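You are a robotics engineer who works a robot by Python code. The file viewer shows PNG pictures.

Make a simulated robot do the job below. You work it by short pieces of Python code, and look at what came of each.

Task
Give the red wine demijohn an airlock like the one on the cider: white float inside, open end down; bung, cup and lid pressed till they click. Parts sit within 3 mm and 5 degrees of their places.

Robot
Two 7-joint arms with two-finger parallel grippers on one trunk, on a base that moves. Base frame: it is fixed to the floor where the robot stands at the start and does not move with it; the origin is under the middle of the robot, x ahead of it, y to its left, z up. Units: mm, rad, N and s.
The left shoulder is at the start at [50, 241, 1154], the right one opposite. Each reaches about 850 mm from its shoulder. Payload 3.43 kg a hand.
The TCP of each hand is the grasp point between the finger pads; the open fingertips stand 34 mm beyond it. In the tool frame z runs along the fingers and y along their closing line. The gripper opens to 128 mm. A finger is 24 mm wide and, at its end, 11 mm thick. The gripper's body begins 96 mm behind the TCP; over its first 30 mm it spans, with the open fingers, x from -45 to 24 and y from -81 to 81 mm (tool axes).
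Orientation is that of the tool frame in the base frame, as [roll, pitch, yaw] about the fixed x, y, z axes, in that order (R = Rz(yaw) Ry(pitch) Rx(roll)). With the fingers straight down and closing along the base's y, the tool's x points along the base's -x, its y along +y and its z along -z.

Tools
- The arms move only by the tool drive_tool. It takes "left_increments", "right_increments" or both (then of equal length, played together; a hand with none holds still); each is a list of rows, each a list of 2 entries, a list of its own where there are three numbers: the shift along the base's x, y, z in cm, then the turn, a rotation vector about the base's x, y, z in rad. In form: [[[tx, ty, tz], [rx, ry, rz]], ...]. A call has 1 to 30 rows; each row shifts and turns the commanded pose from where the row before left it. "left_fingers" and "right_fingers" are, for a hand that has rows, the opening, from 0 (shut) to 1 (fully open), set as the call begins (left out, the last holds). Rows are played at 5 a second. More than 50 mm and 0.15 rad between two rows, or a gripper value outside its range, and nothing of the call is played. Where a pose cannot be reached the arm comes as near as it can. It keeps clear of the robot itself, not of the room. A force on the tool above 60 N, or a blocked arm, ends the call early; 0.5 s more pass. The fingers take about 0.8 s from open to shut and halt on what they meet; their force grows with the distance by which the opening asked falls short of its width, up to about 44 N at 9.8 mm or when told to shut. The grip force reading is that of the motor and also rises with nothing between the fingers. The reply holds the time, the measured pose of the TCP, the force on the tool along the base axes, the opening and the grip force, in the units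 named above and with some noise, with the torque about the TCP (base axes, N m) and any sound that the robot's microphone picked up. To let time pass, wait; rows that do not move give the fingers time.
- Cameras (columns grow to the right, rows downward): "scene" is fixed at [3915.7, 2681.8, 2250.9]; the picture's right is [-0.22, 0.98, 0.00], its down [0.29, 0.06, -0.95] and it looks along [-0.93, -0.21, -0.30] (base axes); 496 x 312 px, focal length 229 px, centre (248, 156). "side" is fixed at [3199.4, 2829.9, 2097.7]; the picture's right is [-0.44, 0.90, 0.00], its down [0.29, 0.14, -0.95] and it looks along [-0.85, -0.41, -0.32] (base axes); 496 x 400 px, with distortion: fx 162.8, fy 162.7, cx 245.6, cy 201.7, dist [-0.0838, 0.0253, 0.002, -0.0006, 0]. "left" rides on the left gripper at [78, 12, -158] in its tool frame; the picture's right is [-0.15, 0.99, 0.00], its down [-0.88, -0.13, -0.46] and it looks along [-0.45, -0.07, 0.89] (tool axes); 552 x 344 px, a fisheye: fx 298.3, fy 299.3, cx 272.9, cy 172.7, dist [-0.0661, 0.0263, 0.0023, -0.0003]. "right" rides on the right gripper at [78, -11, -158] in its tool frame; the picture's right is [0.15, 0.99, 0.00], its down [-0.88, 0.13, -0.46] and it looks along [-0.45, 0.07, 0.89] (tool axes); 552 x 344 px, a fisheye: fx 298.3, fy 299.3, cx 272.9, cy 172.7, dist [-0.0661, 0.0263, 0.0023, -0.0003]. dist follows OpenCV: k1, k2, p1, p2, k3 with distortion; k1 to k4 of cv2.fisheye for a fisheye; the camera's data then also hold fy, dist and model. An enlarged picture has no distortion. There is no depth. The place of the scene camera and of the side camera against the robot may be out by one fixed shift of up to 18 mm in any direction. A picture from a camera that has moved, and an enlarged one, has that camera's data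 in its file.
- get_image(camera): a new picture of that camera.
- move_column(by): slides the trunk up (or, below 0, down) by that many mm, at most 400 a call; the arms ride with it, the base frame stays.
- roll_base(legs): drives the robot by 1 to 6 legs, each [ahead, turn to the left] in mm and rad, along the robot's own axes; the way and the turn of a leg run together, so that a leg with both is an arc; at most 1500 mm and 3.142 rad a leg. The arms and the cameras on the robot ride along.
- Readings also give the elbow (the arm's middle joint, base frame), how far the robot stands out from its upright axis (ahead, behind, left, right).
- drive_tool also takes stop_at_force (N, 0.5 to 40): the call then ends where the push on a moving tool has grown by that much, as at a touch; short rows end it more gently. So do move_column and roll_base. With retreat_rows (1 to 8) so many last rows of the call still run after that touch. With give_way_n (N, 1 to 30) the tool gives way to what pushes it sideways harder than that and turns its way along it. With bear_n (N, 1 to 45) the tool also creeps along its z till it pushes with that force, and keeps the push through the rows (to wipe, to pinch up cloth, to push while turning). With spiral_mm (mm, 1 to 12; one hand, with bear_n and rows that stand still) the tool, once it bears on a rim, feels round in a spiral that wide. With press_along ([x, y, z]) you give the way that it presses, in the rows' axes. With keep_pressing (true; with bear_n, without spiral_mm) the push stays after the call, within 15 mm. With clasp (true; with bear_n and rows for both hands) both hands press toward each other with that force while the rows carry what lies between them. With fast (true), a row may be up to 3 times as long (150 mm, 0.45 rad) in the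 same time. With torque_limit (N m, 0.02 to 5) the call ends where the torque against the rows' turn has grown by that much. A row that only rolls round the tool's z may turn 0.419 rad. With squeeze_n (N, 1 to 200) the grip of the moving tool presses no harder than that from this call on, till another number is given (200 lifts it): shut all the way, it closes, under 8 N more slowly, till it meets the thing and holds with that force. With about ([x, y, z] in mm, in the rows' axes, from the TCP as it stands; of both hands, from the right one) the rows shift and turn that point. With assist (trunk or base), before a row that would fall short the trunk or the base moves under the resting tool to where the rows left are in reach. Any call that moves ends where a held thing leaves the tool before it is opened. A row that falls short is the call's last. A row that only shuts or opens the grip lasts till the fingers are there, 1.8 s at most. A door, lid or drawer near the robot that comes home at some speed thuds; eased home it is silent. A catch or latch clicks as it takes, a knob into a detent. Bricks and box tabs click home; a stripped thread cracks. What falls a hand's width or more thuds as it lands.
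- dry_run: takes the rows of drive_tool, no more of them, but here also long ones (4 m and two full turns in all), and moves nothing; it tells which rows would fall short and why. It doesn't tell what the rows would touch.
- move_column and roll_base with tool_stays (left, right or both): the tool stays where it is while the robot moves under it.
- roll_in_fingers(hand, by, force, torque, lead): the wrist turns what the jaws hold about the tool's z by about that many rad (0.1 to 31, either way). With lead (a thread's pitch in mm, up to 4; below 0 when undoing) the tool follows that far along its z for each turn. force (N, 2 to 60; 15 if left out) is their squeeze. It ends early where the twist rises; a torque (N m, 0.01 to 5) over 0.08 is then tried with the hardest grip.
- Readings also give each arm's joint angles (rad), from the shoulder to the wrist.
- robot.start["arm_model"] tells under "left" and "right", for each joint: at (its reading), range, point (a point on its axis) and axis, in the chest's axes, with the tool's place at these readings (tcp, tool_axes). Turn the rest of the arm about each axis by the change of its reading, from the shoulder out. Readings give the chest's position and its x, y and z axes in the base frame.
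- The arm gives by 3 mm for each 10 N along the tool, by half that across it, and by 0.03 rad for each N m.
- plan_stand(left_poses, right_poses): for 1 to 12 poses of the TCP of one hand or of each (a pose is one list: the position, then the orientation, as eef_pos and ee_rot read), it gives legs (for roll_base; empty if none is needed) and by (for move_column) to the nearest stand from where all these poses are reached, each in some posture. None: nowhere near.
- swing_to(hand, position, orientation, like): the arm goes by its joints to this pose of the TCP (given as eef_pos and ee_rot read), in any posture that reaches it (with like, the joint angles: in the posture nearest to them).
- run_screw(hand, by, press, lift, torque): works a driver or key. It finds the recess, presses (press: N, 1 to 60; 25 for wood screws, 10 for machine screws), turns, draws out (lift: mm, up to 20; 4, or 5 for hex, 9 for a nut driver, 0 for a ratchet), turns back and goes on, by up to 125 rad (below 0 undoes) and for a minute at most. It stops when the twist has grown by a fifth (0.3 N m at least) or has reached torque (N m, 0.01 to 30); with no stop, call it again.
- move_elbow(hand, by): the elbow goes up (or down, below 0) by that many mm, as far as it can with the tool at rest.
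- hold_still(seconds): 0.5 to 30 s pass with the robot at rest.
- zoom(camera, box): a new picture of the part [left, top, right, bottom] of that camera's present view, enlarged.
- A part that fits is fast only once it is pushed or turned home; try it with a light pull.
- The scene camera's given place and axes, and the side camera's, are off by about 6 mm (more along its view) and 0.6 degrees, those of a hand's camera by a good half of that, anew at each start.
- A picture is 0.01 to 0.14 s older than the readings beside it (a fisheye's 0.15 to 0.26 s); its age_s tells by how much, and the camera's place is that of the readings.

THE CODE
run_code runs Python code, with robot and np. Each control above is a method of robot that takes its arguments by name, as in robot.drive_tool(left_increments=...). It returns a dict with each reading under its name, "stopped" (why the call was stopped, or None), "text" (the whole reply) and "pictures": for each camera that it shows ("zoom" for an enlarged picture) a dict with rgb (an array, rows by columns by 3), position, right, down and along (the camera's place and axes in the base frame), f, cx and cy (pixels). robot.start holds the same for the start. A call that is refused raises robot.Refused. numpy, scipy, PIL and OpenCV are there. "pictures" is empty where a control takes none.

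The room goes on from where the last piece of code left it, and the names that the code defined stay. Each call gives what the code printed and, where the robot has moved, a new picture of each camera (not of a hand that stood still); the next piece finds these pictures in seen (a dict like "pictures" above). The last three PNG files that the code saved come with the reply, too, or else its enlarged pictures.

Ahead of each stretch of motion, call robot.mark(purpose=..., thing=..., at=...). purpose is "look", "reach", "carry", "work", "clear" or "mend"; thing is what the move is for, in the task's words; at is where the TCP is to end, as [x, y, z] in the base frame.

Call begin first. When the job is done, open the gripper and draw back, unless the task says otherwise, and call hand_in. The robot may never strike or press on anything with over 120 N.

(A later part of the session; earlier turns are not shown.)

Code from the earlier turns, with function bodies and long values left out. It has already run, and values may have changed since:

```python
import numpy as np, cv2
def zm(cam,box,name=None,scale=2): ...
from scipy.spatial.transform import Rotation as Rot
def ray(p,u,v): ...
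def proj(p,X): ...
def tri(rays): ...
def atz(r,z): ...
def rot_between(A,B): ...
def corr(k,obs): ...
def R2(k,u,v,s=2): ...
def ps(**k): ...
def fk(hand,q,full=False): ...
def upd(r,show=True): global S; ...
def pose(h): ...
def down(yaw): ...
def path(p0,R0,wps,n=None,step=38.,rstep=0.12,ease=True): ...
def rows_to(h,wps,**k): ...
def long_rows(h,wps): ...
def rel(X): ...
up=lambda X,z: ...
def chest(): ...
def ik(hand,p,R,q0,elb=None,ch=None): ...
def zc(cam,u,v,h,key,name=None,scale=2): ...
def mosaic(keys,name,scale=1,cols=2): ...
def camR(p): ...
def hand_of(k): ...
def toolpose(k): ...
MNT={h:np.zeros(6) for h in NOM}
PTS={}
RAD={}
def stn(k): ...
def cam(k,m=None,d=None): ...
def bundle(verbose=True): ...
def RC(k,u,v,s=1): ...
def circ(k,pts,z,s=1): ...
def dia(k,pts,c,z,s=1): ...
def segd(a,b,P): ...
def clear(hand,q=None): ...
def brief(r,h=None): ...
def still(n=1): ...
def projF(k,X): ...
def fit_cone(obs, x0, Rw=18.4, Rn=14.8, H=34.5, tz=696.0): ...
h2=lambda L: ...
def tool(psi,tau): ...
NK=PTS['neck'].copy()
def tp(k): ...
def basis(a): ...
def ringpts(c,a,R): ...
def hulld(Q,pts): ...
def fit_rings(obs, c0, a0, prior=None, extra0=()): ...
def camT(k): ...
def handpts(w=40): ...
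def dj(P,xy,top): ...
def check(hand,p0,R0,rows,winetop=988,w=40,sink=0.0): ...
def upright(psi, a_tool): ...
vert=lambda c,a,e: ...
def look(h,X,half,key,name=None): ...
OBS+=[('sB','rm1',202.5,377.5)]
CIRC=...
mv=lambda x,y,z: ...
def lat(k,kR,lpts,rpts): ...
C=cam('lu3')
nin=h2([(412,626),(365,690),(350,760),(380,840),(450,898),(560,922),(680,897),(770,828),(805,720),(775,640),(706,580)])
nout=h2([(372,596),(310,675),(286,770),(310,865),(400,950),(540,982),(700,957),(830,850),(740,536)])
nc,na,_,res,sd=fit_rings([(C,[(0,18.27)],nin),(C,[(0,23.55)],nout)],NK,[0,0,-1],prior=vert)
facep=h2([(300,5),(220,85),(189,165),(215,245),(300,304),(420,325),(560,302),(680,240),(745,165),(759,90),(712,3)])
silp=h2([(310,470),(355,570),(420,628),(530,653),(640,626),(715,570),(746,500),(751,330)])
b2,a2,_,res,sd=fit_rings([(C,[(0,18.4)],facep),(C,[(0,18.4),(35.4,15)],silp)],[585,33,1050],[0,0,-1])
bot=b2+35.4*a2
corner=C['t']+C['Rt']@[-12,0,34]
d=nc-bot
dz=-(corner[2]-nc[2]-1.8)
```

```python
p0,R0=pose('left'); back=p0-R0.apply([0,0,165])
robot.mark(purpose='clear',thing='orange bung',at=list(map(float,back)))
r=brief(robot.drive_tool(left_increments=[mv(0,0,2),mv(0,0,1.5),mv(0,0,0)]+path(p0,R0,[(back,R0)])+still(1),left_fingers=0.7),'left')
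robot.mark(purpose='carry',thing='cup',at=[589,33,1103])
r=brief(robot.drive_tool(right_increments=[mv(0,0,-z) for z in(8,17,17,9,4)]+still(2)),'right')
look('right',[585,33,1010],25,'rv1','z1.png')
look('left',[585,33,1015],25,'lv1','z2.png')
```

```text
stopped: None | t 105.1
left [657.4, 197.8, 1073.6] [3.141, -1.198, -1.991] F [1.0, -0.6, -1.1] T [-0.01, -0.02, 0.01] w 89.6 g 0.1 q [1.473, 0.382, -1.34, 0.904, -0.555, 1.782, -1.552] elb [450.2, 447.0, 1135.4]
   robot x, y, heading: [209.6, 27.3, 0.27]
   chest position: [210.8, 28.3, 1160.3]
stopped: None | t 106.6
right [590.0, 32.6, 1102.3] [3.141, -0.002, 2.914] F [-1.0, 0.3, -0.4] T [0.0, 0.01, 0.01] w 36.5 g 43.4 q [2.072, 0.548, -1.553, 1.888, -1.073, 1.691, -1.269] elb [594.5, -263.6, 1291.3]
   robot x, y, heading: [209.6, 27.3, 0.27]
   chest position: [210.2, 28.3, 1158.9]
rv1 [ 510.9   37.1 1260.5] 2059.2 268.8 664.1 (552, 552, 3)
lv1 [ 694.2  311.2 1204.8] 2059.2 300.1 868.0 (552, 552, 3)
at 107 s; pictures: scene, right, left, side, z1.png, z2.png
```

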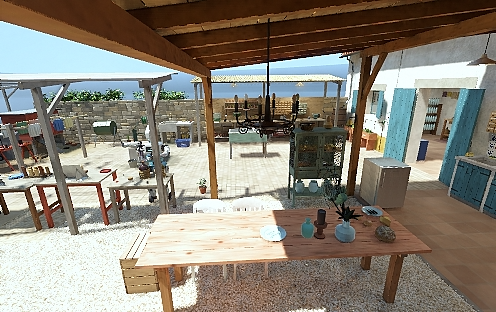

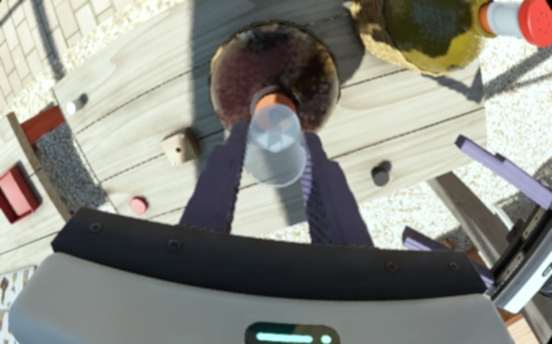

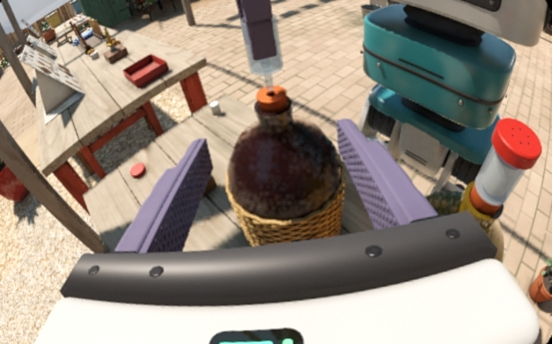

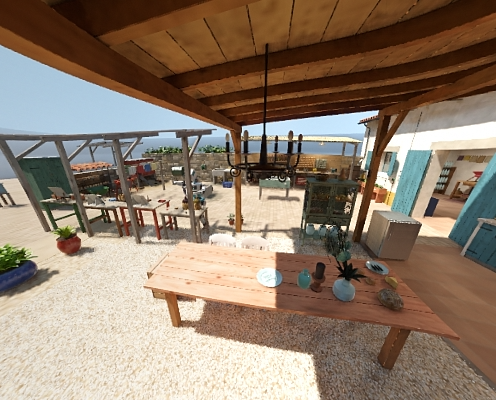

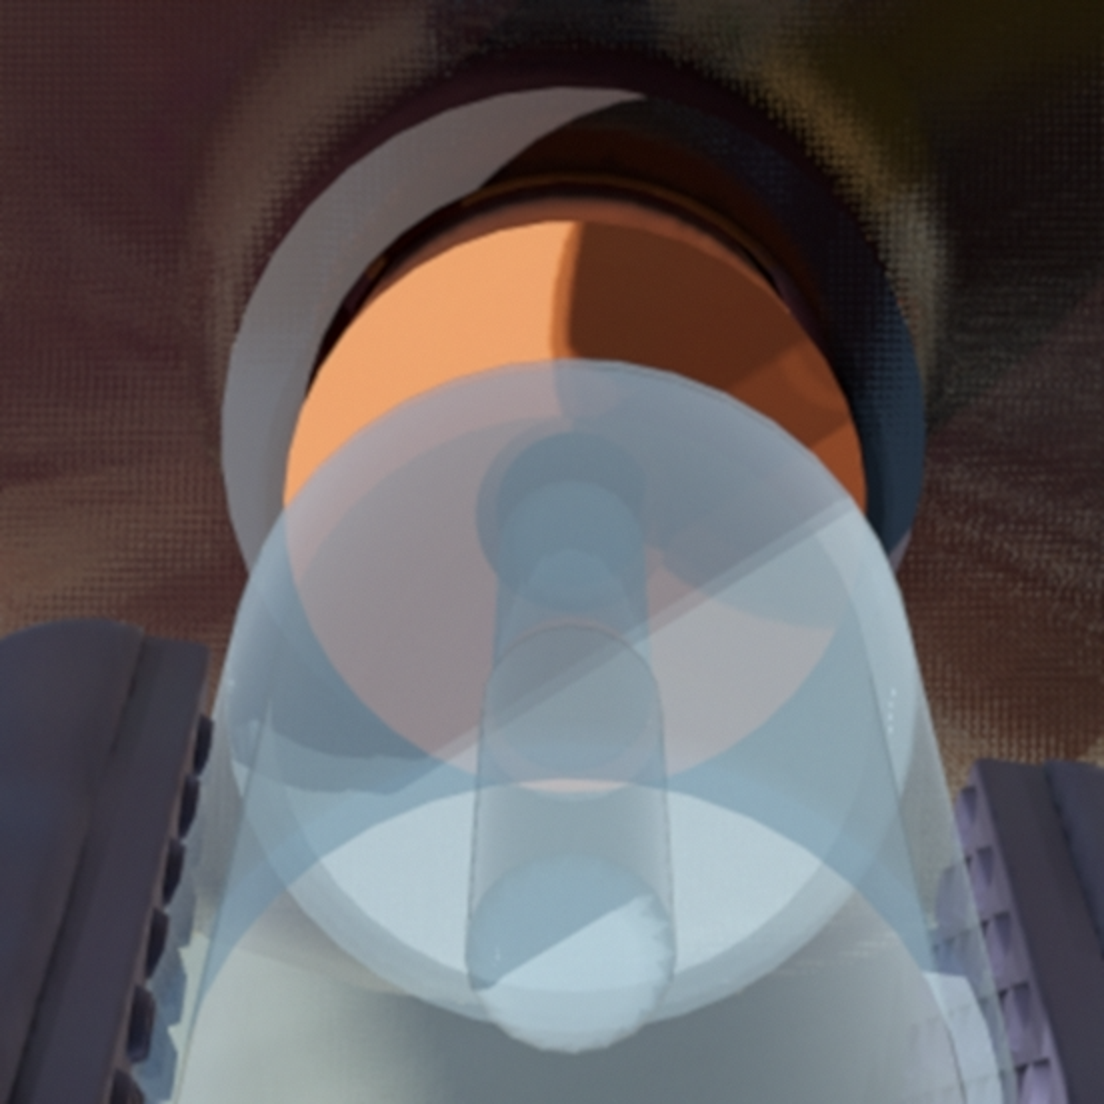

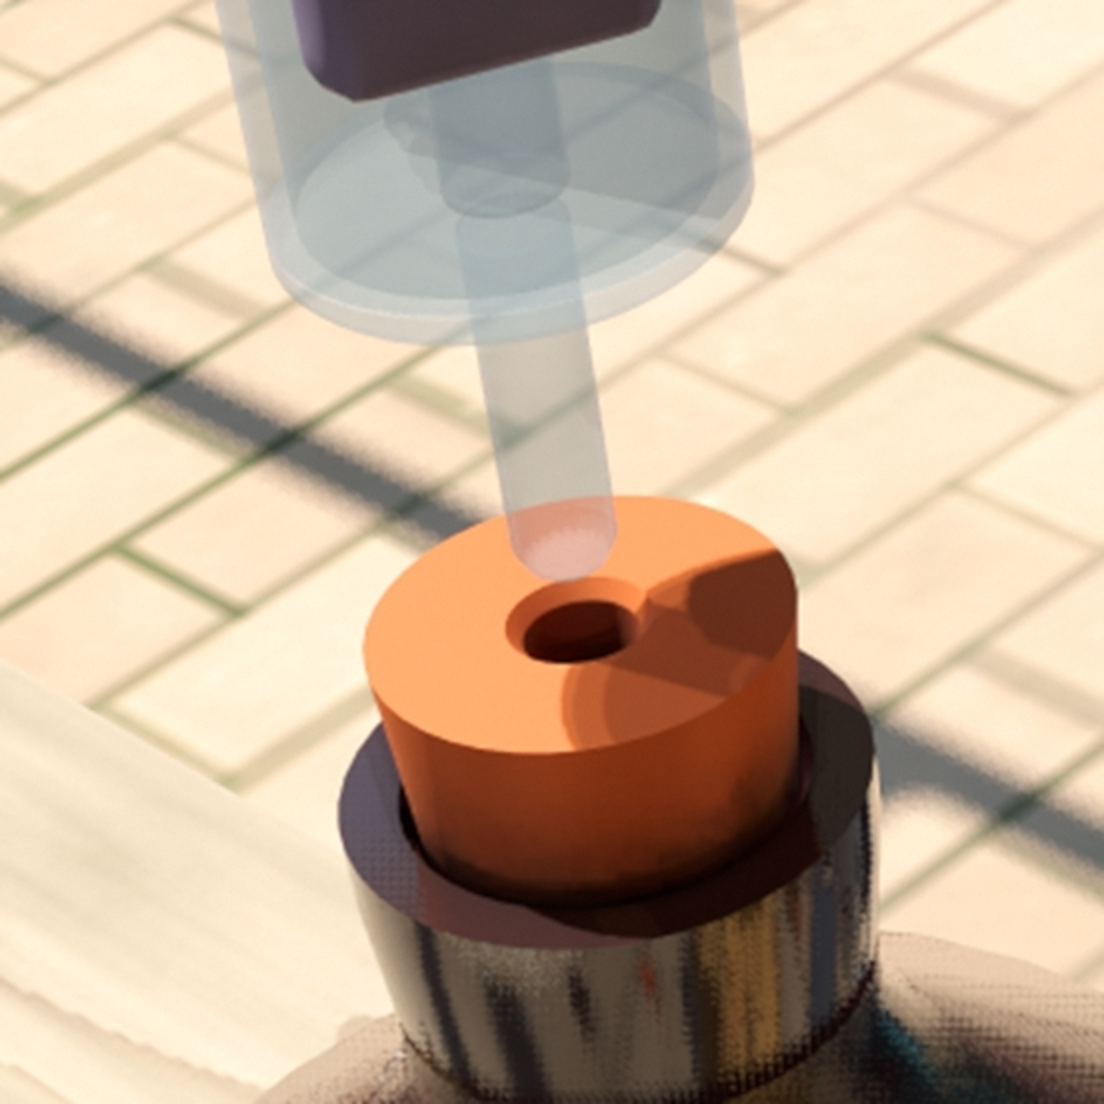

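```python
bore,e1=tri([RC('lv1',579,620,2),RC('rv1',575,511,2)])
tip,e2=tri([RC('lv1',564,548,2),RC('rv1',570,547,2)])
print(bore,tip-bore,e1,e2); d=bore-tip; dz=d[2]-30+5
r=brief(robot.drive_tool(right_increments=[mv(d[0],d[1],dz*.08)]+[mv(0,0,dz*f) for f in(.14,.16,.16,.16,.15,.1,.05)]+still(2)),'right')
look('left',[585,33,1015],25,'lv2','z2.png')
```

```text
[ 584.64   33.23 1007.4 ] [ 0.24 -0.33  6.9 ] [0.5, 0.5] [0.6, 0.6]
stopped: None | t 108.7
right [589.1, 33.1, 1070.0] [-3.137, 0.002, 2.914] F [0.8, -2.6, 1.8] T [-0.18, -0.06, 0.0] w 36.5 g 43.1 q [2.019, 0.552, -1.585, 1.941, -1.134, 1.641, -1.243] elb [600.9, -263.7, 1279.9]
   robot x, y, heading: [209.6, 27.3, 0.27]
   chest position: [210.2, 28.1, 1158.9]
lv2 [ 694.3  310.9 1204.8] 2059.2 299.2 868.0 (552, 552, 3)
at 109 s; pictures: scene, right, side, z2.png
```

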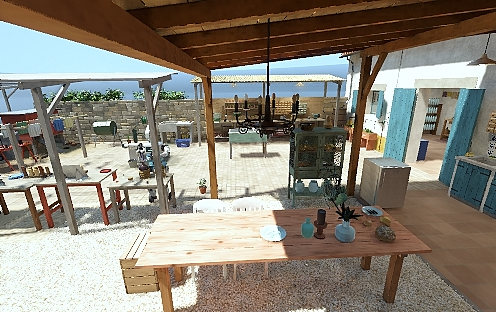

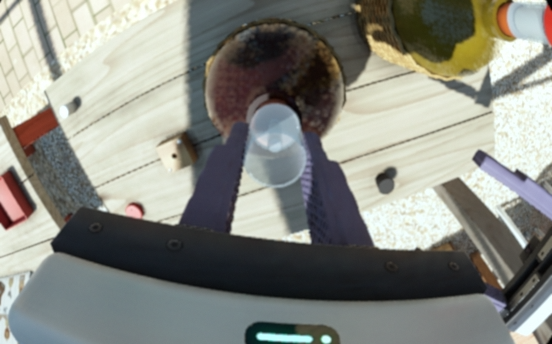

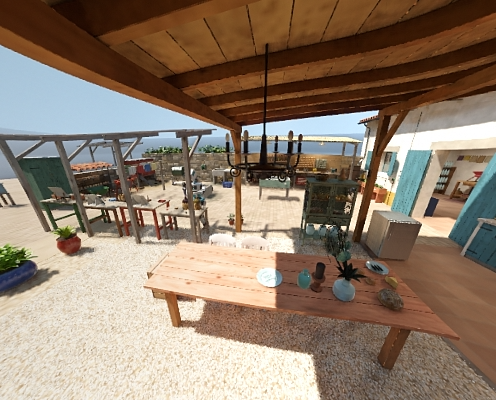

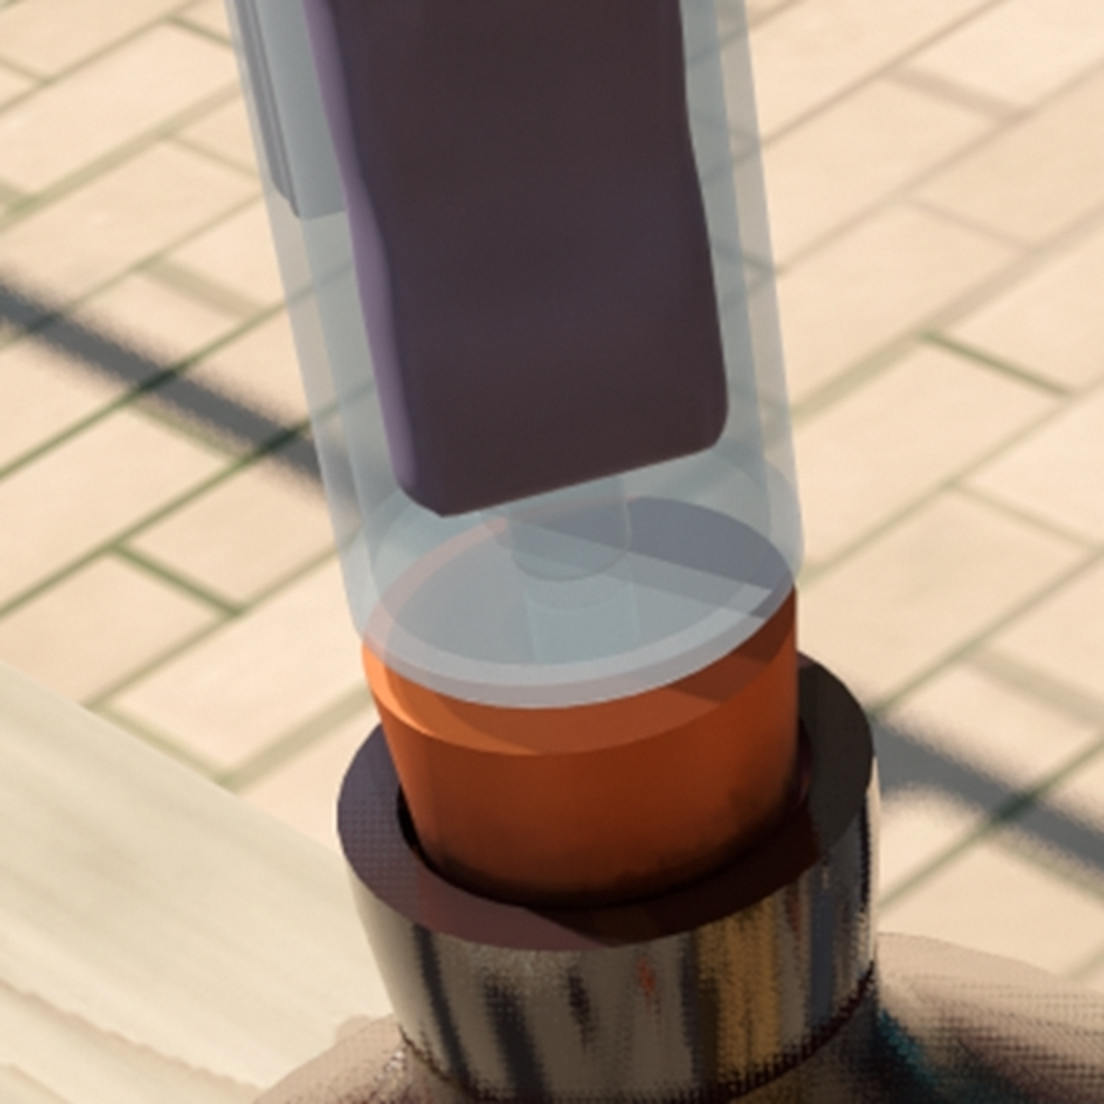

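```python
robot.mark(purpose='clear',thing='cup',at=[586,33,1107])
r=brief(robot.drive_tool(right_increments=[mv(0,-.4,0)]+still(2)+[mv(-.5,.1,6),mv(-1,.2,12),mv(-1,.2,12),mv(-.5,.1,6)],right_fingers=0.38),'right')
robot.mark(purpose='work',thing='cup',at=[586,33,1100])
r=brief(robot.drive_tool(right_increments=still(3),right_fingers=0.2),'right')
look('left',[585,33,1040],48,'lv3','z2.png')
```

```text
stopped: None | t 111.0
right [584.7, 33.8, 1105.9] [-3.137, 0.002, 2.914] F [0.0, 0.4, -1.0] T [0.01, 0.0, 0.02] w 48.1 g 0.0 q [2.086, 0.536, -1.55, 1.883, -1.059, 1.7, -1.258] elb [590.6, -258.3, 1293.8]
   robot x, y, heading: [209.6, 27.3, 0.27]
   chest position: [211.5, 27.3, 1157.9]
stopped: None | t 112.2
right [584.8, 33.9, 1105.7] [-3.137, 0.002, 2.914] F [0.8, 0.1, -0.4] T [0.01, -0.02, 0.0] w 25.1 g 0.1 q [2.086, 0.536, -1.55, 1.883, -1.059, 1.7, -1.258] elb [590.6, -258.3, 1293.8]
   robot x, y, heading: [209.6, 27.3, 0.27]
   chest position: [211.5, 27.3, 1157.9]
lv3 [ 694.2  311.1 1204.7] 1444.6 311.6 807.8 (552, 552, 3)
at 112 s; pictures: scene, right, side, z2.png
```

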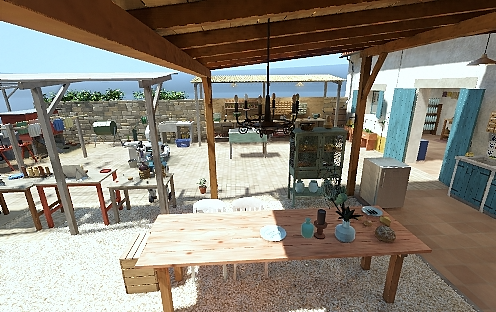

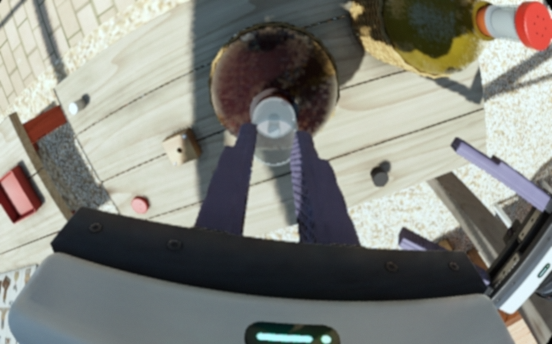

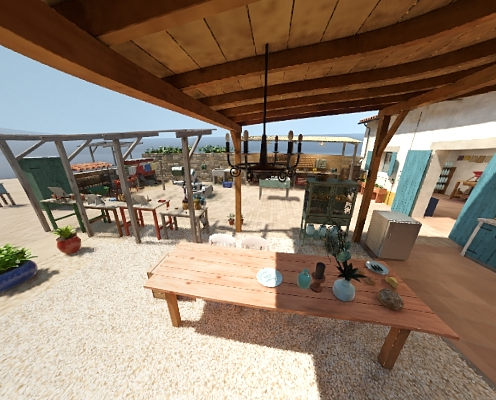

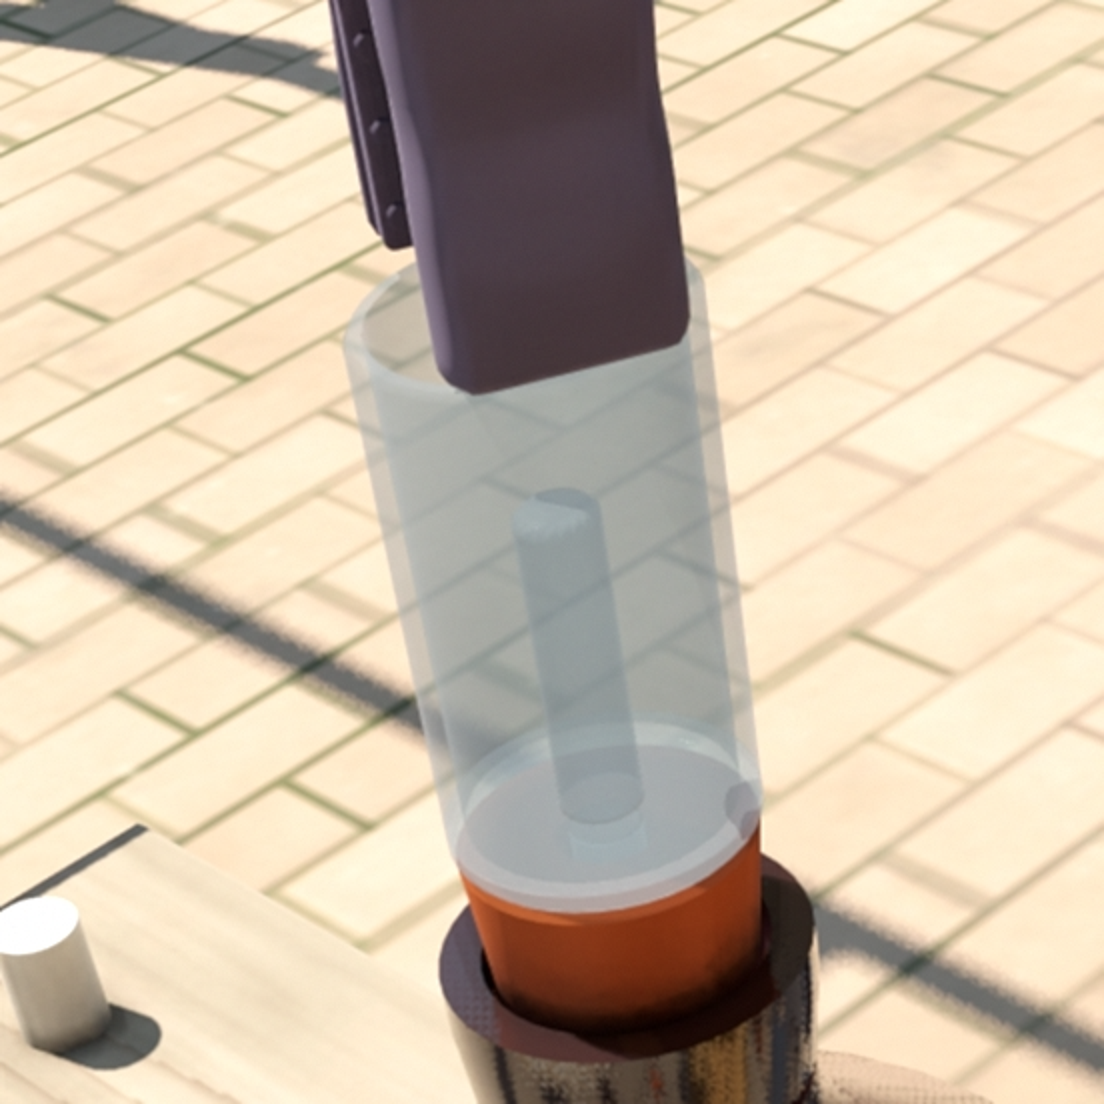

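```python
r=brief(robot.drive_tool(right_increments=[mv(0,0,-2),mv(0,0,-2)]+[mv(0,0,-.8)]*6+still(2)),'right')
look('left',[585,33,1040],48,'lv4','z2.png')
```

```text
stopped: None | t 114.3
right [585.9, 33.7, 1102.6] [-3.14, 0.003, 2.914] F [-1.8, -1.5, 11.6] T [-0.04, 0.09, 0.04] w 25.1 g 0.3 q [2.077, 0.539, -1.553, 1.89, -1.07, 1.693, -1.257] elb [595.3, -262.1, 1292.0]
   robot x, y, heading: [209.6, 27.3, 0.27]
   chest position: [210.5, 28.8, 1159.0]
   heard: snap
lv4 [ 694.1  311.4 1203.6] 1439.5 311.5 814.1 (552, 552, 3)
at 114 s; pictures: scene, right, side, z2.png
```

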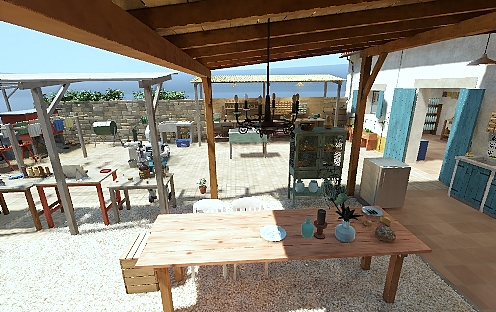

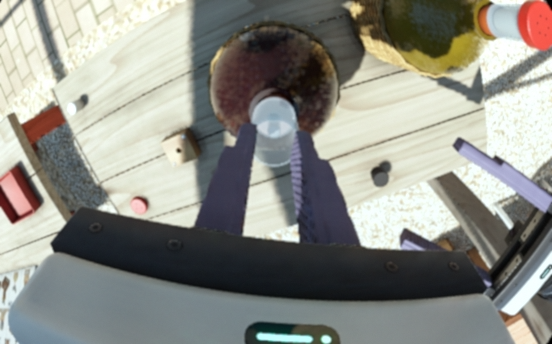

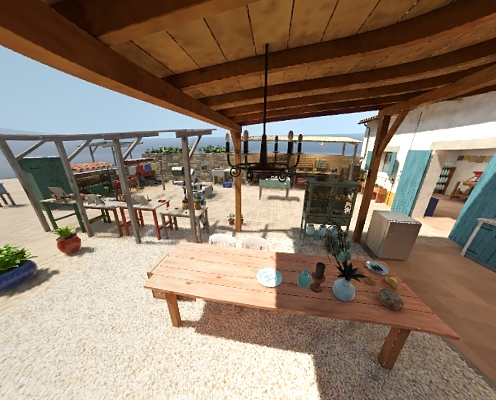

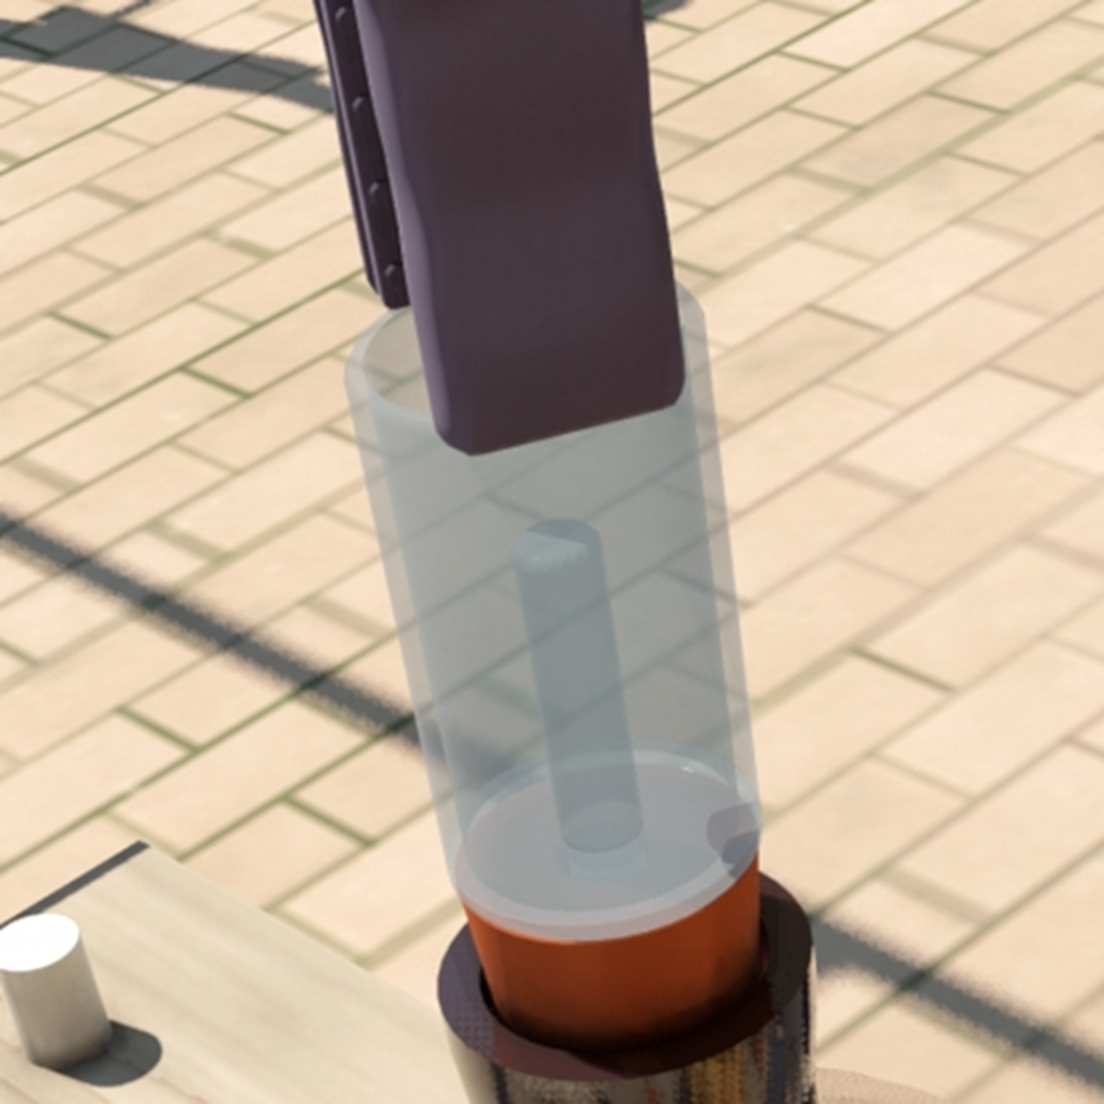

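```python
FL=PTS['float'].copy(); FL[2]=732.; p0,R0=pose('right'); p0=p0-[0,0,4]
for pf in(-0.93,):
    Rf=down(pf)
    rows=path(p0,R0,[(p0+[0,-5,32],R0),([592,-110,1110],down(-0.35)),([592,-320,960],down(-0.75)),(up(FL,850),Rf),(up(FL,805),Rf)])
    print(len(rows),robot.dry_run(right_increments=rows+[mv(0,0,-48)])['text'])
    check('right',p0,R0,rows,winetop=1068,w=50)
```

```text
19 every row is in reach
0 [ 586.   32. 1119.] q [ 2.1   0.54 -1.54  1.86 -1.04  1.73 -1.27] e 0.0 elbow [ 590. -263. 1300.] hand 207.0 17.0 arm 324.0 228.0
1 [ 586.   23. 1130.] q [ 2.12  0.56 -1.53  1.86 -1.02  1.75 -1.27] e 0.0 elbow [ 587. -270. 1303.] hand 217.0 28.0 arm 337.0 239.0
2 [ 588.   -6. 1127.] q [ 2.12  0.66 -1.53  1.93 -1.02  1.76 -1.27] e 0.0 elbow [ 580. -299. 1295.] hand 244.0 25.0 arm 354.0 241.0
3 [ 590.  -49. 1121.] q [ 2.13  0.8  -1.53  2.01 -1.02  1.79 -1.29] e 0.0 elbow [ 567. -339. 1282.] hand 280.0 28.0 arm 379.0 245.0
4 [ 592.  -92. 1114.] q [ 2.13  0.95 -1.53  2.08 -1.03  1.83 -1.33] e 0.0 elbow [ 548. -377. 1264.] hand 313.0 65.0 arm 407.0 250.0
5 [ 592. -126. 1105.] q [ 2.13  1.07 -1.54  2.13 -1.05  1.85 -1.35] e 0.0 elbow [ 529. -405. 1248.] hand 340.0 98.0 arm 428.0 255.0
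6 [ 592. -158. 1092.] q [ 2.12  1.19 -1.55  2.18 -1.09  1.87 -1.37] e 0.0 elbow [ 509. -429. 1229.] hand 365.0 129.0 arm 428.0 259.0
7 [ 592. -188. 1073.] q [ 2.1   1.31 -1.58  2.22 -1.14  1.88 -1.41] e 0.0 elbow [ 485. -451. 1209.] hand 386.0 153.0 arm 428.0 262.0
8 [ 592. -218. 1051.] q [ 2.07  1.43 -1.6   2.25 -1.21  1.88 -1.45] e 0.0 elbow [ 458. -468. 1189.] hand 407.0 166.0 arm 428.0 266.0
9 [ 592. -247. 1027.] q [ 2.04  1.55 -1.64  2.27 -1.3   1.87 -1.51] e 0.0 elbow [ 429. -482. 1170.] hand 426.0 185.0 arm 428.0 272.0
10 [ 592. -275. 1002.] q [ 2.    1.66 -1.67  2.27 -1.38  1.84 -1.57] e 0.0 elbow [ 400. -491. 1154.] hand 445.0 201.0 arm 428.0 282.0
11 [ 592. -302.  977.] q [ 1.96  1.76 -1.72  2.26 -1.47  1.8  -1.64] e 0.0 elbow [ 373. -496. 1142.] hand 458.0 221.0 arm 428.0 284.0
12 [ 592. -329.  952.] q [ 1.93  1.84 -1.76  2.23 -1.55  1.75 -1.7 ] e 0.0 elbow [ 350. -499. 1134.] hand 469.0 241.0 arm 428.0 284.0
13 [ 591. -360.  928.] q [ 1.9   1.91 -1.8   2.18 -1.62  1.69 -1.78] e 0.0 elbow [ 327. -499. 1128.] hand 487.0 268.0 arm 428.0 284.0
14 [ 590. -389.  901.] q [ 1.87  1.97 -1.86  2.12 -1.67  1.62 -1.85] e 0.0 elbow [ 310. -498. 1124.] hand 505.0 278.0 arm 428.0 284.0
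15 [ 589. -411.  873.] q [ 1.85  1.99 -1.92  2.06 -1.72  1.54 -1.88] e 0.0 elbow [ 301. -498. 1123.] hand 516.0 282.0 arm 428.0 284.0
16 [ 588. -417.  842.] q [ 1.83  1.99 -2.02  2.02 -1.76  1.43 -1.87] e 0.0 elbow [ 302. -498. 1123.] hand 513.0 275.0 arm 428.0 284.0
17 [ 588. -417.  816.] q [ 1.82  1.96 -2.1   1.99 -1.78  1.34 -1.86] e 0.0 elbow [ 308. -498. 1124.] hand 508.0 268.0 arm 428.0 284.0
18 [ 588. -417.  805.] q [ 1.81  1.95 -2.13  1.98 -1.79  1.3  -1.86] e 0.0 elbow [ 312. -499. 1125.] hand 506.0 265.0 arm 428.0 284.0
at 114 s; pictures: scene, side
```

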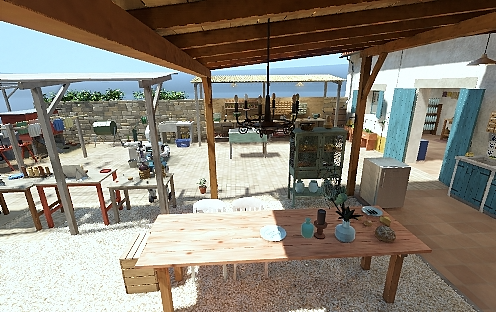

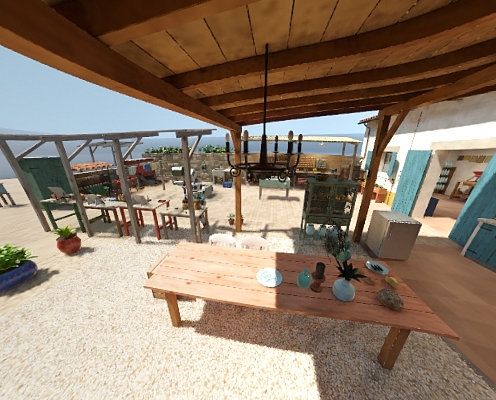

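```python
robot.mark(purpose='clear',thing='cup',at=[586,30,1128])
r=brief(robot.drive_tool(right_increments=[mv(0,0,10),mv(0,-3,19)]),'right')
p0,R0=pose('right')
rows=path(p0,R0,[([592,-110,1115],down(-0.35)),([592,-320,960],down(-0.75)),(up(FL,850),Rf),(up(FL,800),Rf)])
robot.mark(purpose='reach',thing='white float',at=[589,-417,757])
r=brief(robot.drive_tool(right_increments=rows+still(2),right_fingers=0.45),'right')
look('right',FL-[0,0,10],28,'rw1','z1.png')
```

```text
stopped: None | t 115.2
right [585.9, 31.5, 1123.8] [-3.138, 0.001, 2.914] F [-0.2, 0.1, -0.9] T [-0.02, -0.01, -0.01] w 25.1 g 0.0 q [2.107, 0.538, -1.524, 1.854, -1.033, 1.742, -1.269] elb [588.3, -263.0, 1300.1]
   robot x, y, heading: [209.6, 27.3, 0.27]
   chest position: [210.9, 27.7, 1157.5]
stopped: None | t 119.3
right [588.9, -419.1, 801.3] [3.136, 0.0, 2.217] F [-0.4, -0.2, 0.2] T [-0.01, 0.01, -0.04] w 57.2 g 0.0 q [1.792, 1.95, -2.119, 1.972, -1.785, 1.286, -1.869] elb [311.2, -499.4, 1124.5]
   robot x, y, heading: [209.6, 27.3, 0.27]
   chest position: [211.1, 28.8, 1156.3]
rw1 [ 532.7 -366.1  960.5] 2059.2 259.9 635.1 (552, 552, 3)
at 119 s; pictures: scene, right, side, z1.png
```

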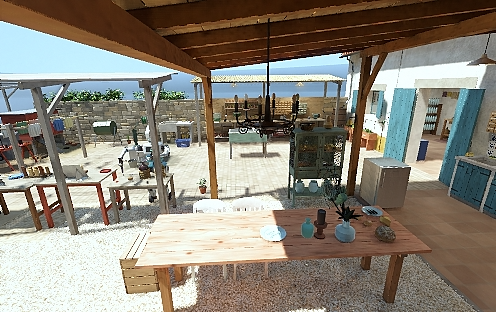

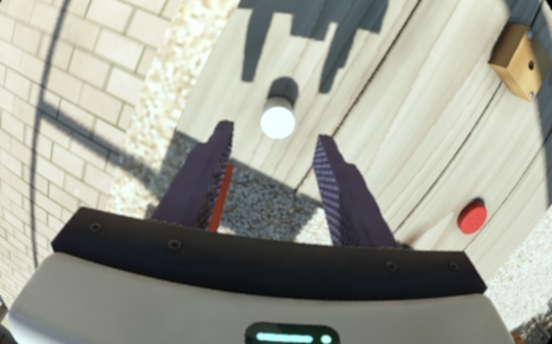

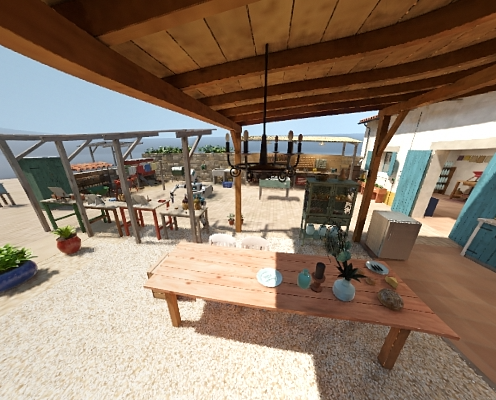

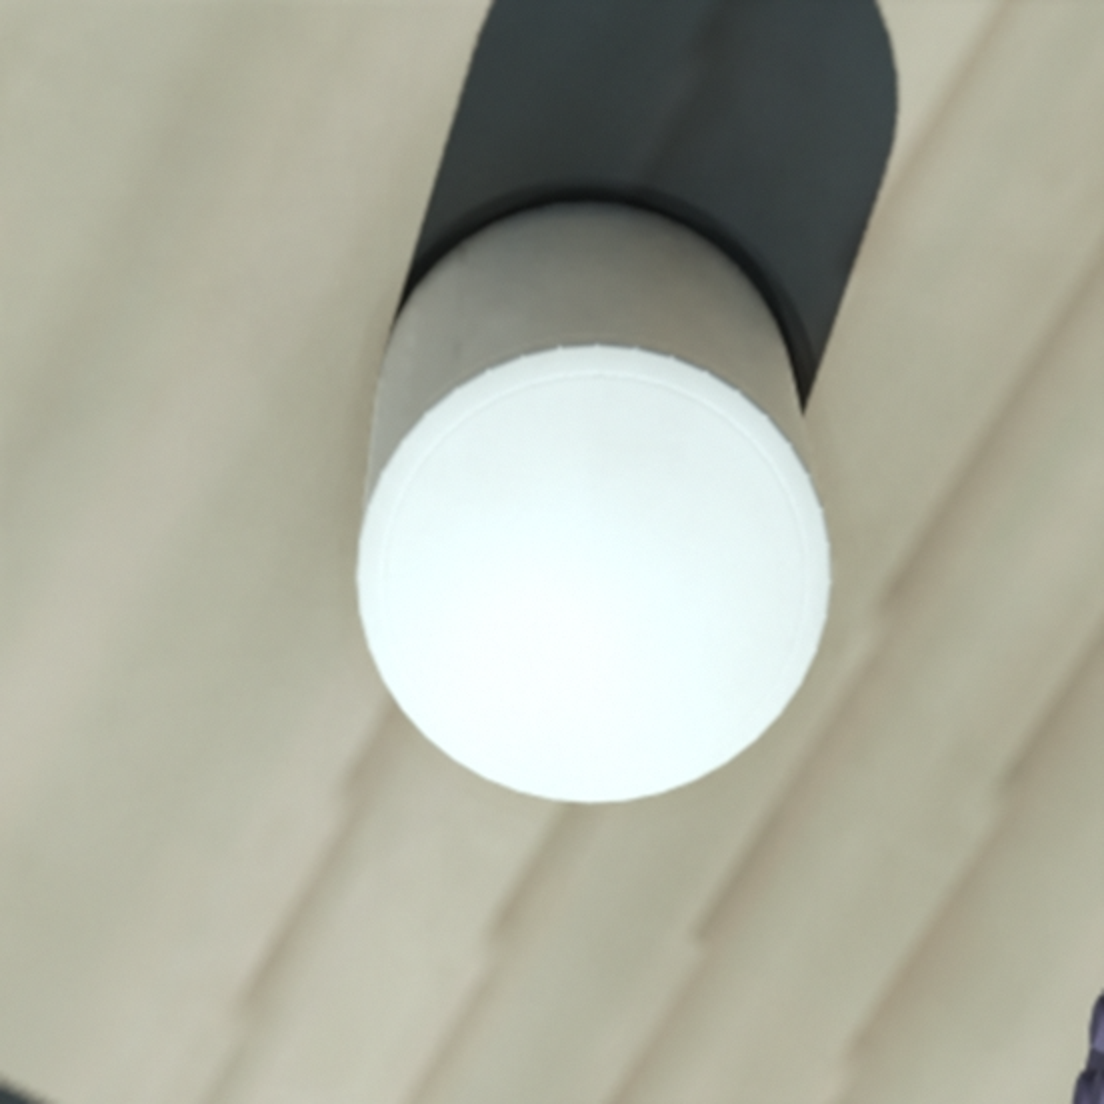

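```python
look('right',PTS['lid'],25,'rw2','z2.png')
ftop=h2([(357,575),(390,462),(490,368),(595,345),(710,371),(800,460),(831,570),(790,700),(690,781),(592,803),(480,775),(390,685)])
CIRC+=[('float','ft','rw1',ftop),('float','ft','rb1',h2([(588,598),(677,521),(765,600),(676,677)])),('float','ft','rc4',[(231,295),(285,235),(354,315),(305,370)])]
CIRC[:]=[c for c in CIRC if not(c[0] in('cup','cupb'))]; RAD['ft']=13.6
bundle(False); print(MNT['right'][:3],MNT['right'][3:]*1000,PTS['float'],PTS['lid'],PTS['g1'],PTS['neck'],RAD['ft']*2)
C=cam('rw1'); fc,fa,ex,res,sd=fit_rings([(C,[(0,RAD['ft'])],ftop),(C,lambda e:[(0,RAD['ft']),(e[0],RAD['ft'])],h2([(590,202),(490,228),(700,230),(405,305),(780,320)]))],PTS['float'],[0,0,-1],prior=vert,extra0=[35])
print(fc,ex,res); print('in tool',C['Rt'].T@(fc-C['t']))
d=fc+[0,0,24]-C['t']; R0=Rot.from_matrix(C['Rt'])
r=brief(robot.drive_tool(right_increments=path(np.zeros(3),R0,[([d[0],d[1],d[2]*.6],Rf),(d,Rf)],n=5)+still(2)),'right')
zc('right',275,150,40,'rw3','z1.png')
print(2*proj(camT('rw3'),[[0,0,24]]))
```

```text
rw2 [ 532.7 -366.1  960.5] 1653.0 -1129.8 -79.8 (552, 552, 3)
[-2.48  0.07 -2.52] [ 5.65  1.11 -3.18] [ 589.03 -415.94  733.73] [ 860.08 -318.83  712.88] [ 673.73 -411.31  699.29] [586.52  34.4  989.34] 27.271318169398523
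[ 589.1  -415.91  733.64] [35.68] [ 0.73 -0.41  0.34 -0.42  0.45 -0.83 -0.45 -0.44 -0.45  0.59  0.54 -0.92 -0.5  -1.14  1.15  0.71  1.21  0.44  0.74]
in tool [ 4.16  2.45 69.11]
stopped: None | t 120.8
right [588.0, -413.2, 756.7] [-3.138, -0.004, 2.208] F [-0.4, 0.6, -0.3] T [0.02, -0.02, 0.01] w 57.2 g 0.0 q [1.677, 1.834, -2.225, 1.908, -1.798, 1.068, -1.796] elb [343.0, -499.5, 1138.9]
   robot x, y, heading: [209.6, 27.3, 0.27]
   chest position: [209.3, 28.7, 1159.3]
rw3 [ 533.5 -359.3  914.1] 2004.9 261.2 432.9 (552, 552, 3)
[[543.53 544.07]]
at 121 s; pictures: scene, right, side, z2.png, z1.png
```

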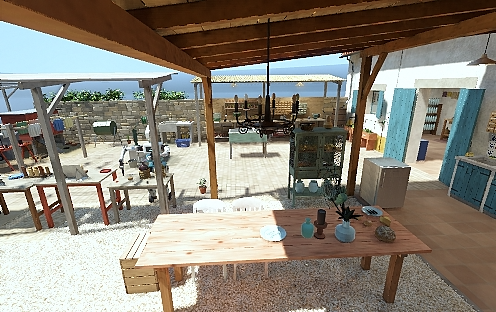

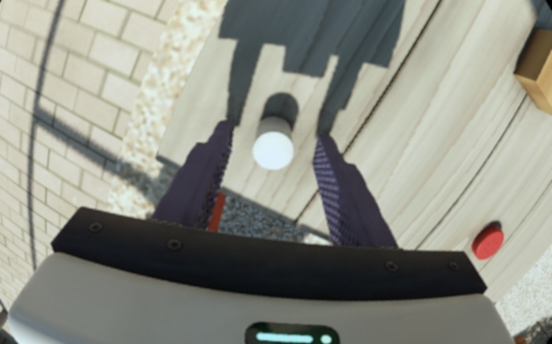

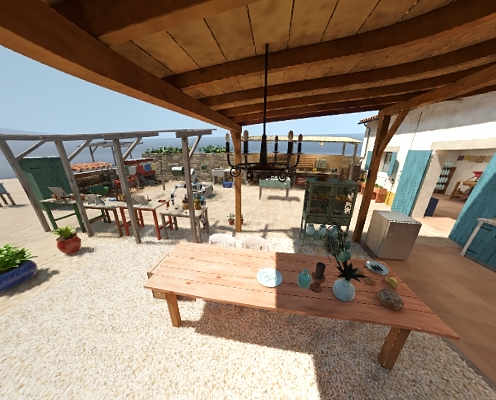

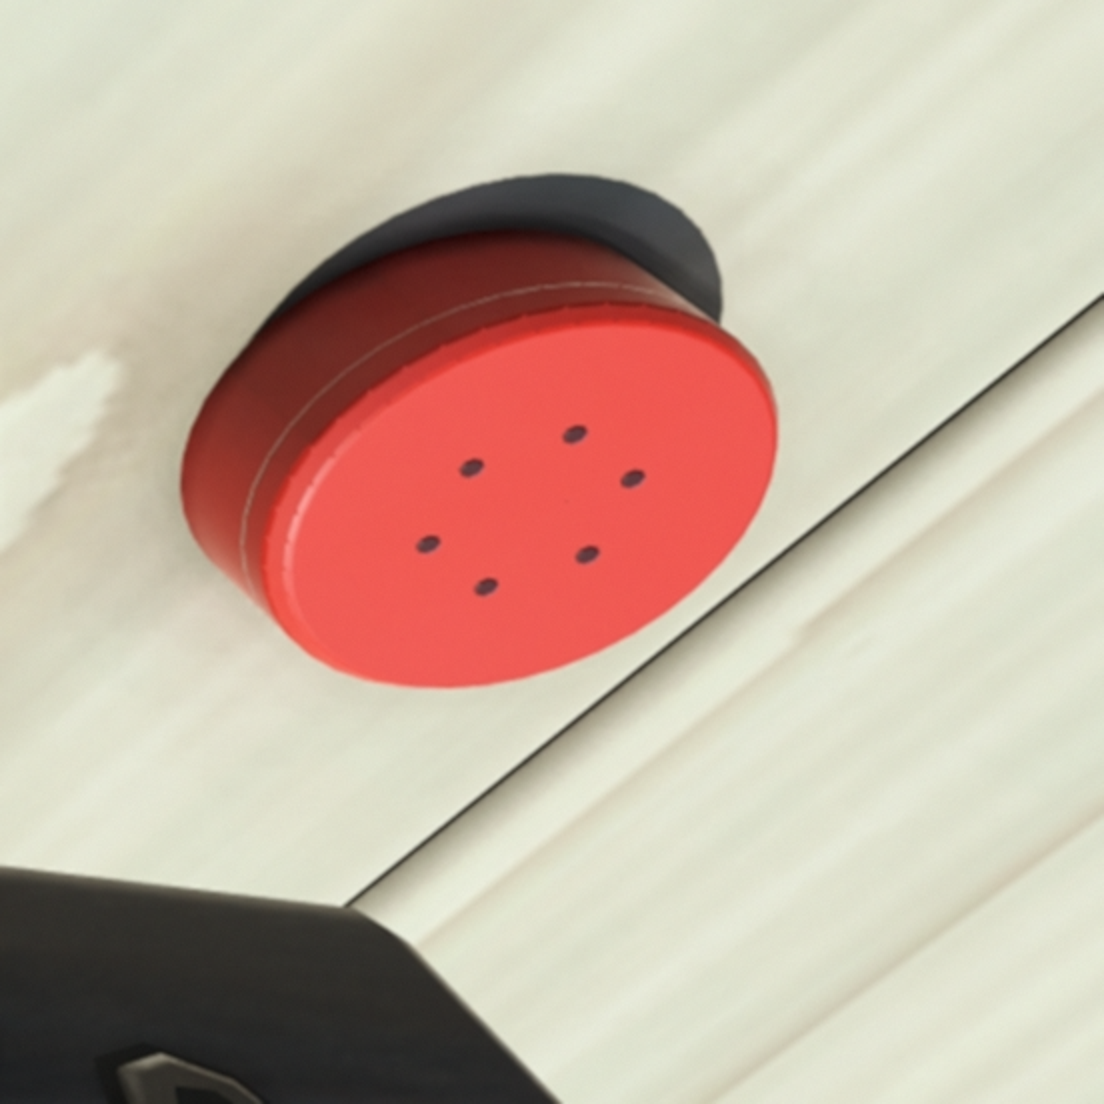

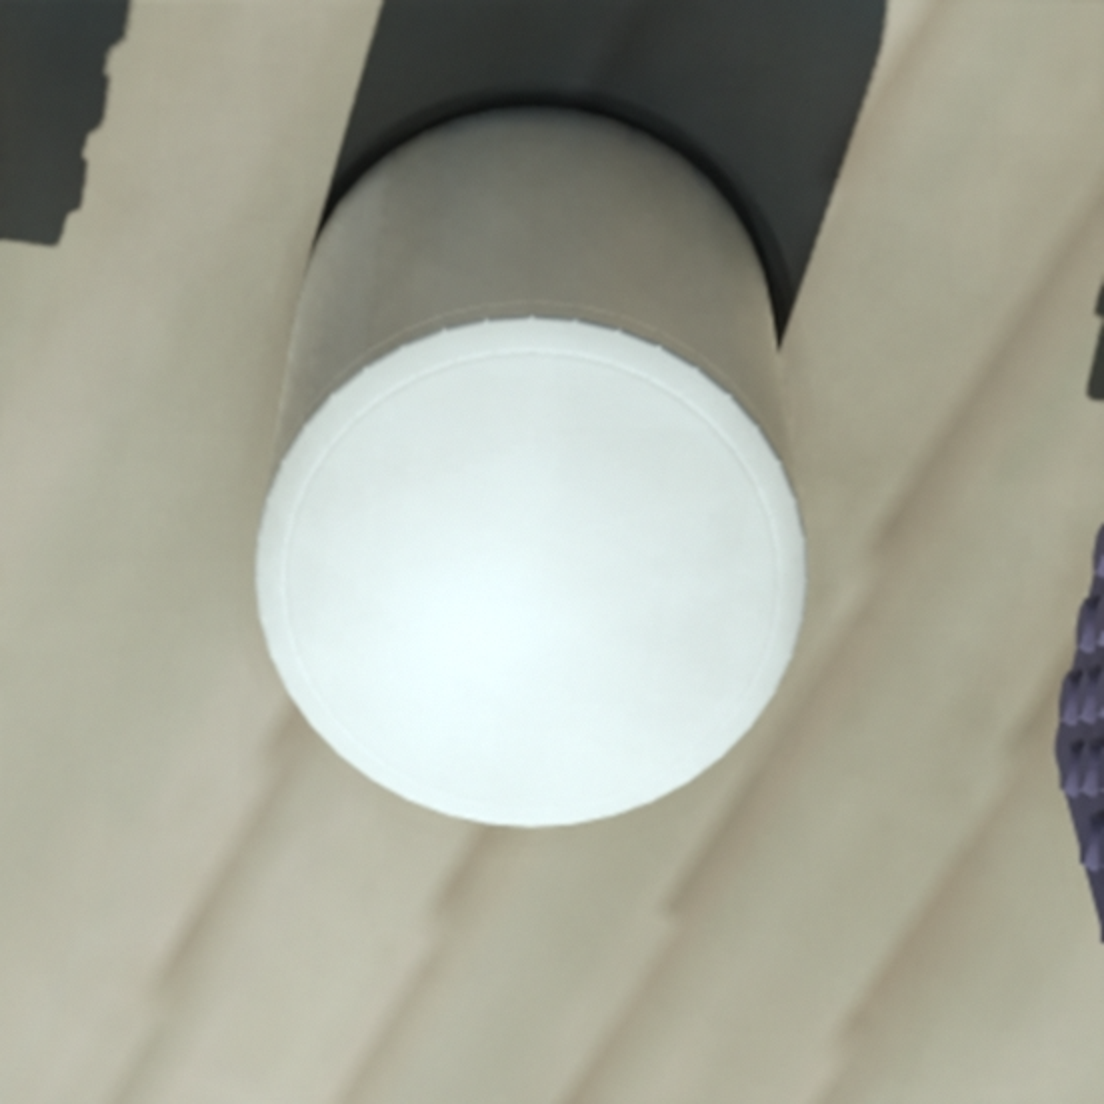

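```python
OBS+=[('lid','rw2',265.2,255.4)]
r=brief(robot.drive_tool(right_increments=still(1),right_fingers=0.0,squeeze_n=16),'right')
if 23<r['right_grip_width']<29:
    p0,R0=pose('right'); Rc=down(-0.3); ft=np.array([-1.8,0,24]); H=np.array([585.2,33.2,1068+16+35.6])-Rc.apply(ft)
    rows=path(p0,R0,[(p0+[0,0,70],R0),([592,-330,970],down(-0.75)),([590,-130,1135],down(-0.42)),([586,-20,1152],Rc),(H,Rc)],step=36)
    dr=robot.dry_run(right_increments=rows)['text']; print(len(rows),dr)
    if 'every row' in dr:
        robot.mark(purpose='carry',thing='white float',at=list(map(float,H)))
        r=brief(robot.drive_tool(right_increments=rows+still(2)),'right')
        look('right',[585,33,1085],40,'rx1','z1.png')
        look('left',[585,33,1085],32,'lx1','z2.png')
```

```text
stopped: None | t 123.6
right [588.1, -413.2, 756.8] [-3.14, -0.004, 2.208] F [-0.7, 0.3, 0.2] T [-0.03, 0.04, -0.01] w 26.2 g 13.2 q [1.679, 1.836, -2.225, 1.908, -1.798, 1.068, -1.796] elb [343.0, -499.5, 1138.9]
   robot x, y, heading: [209.6, 27.3, 0.27]
   chest position: [209.4, 28.7, 1159.3]
21 every row is in reach
stopped: None | t 128.3
right [584.3, 34.4, 1145.0] [-3.138, 0.003, 2.836] F [-0.7, 0.6, -0.7] T [0.0, -0.03, -0.01] w 26.2 g 12.8 q [2.166, 0.508, -1.525, 1.789, -0.983, 1.773, -1.21] elb [584.7, -255.8, 1310.9]
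   robot x, y, heading: [209.6, 27.3, 0.27]
   chest position: [210.3, 29.1, 1153.3]
rx1 [ 505.    47.6 1302.4] 1991.7 283.9 515.6 (552, 552, 3)
lx1 [ 695.7  310.7 1203.7] 1928.5 367.4 1264.1 (552, 552, 3)
at 128 s; pictures: scene, right, side, z1.png, z2.png
```

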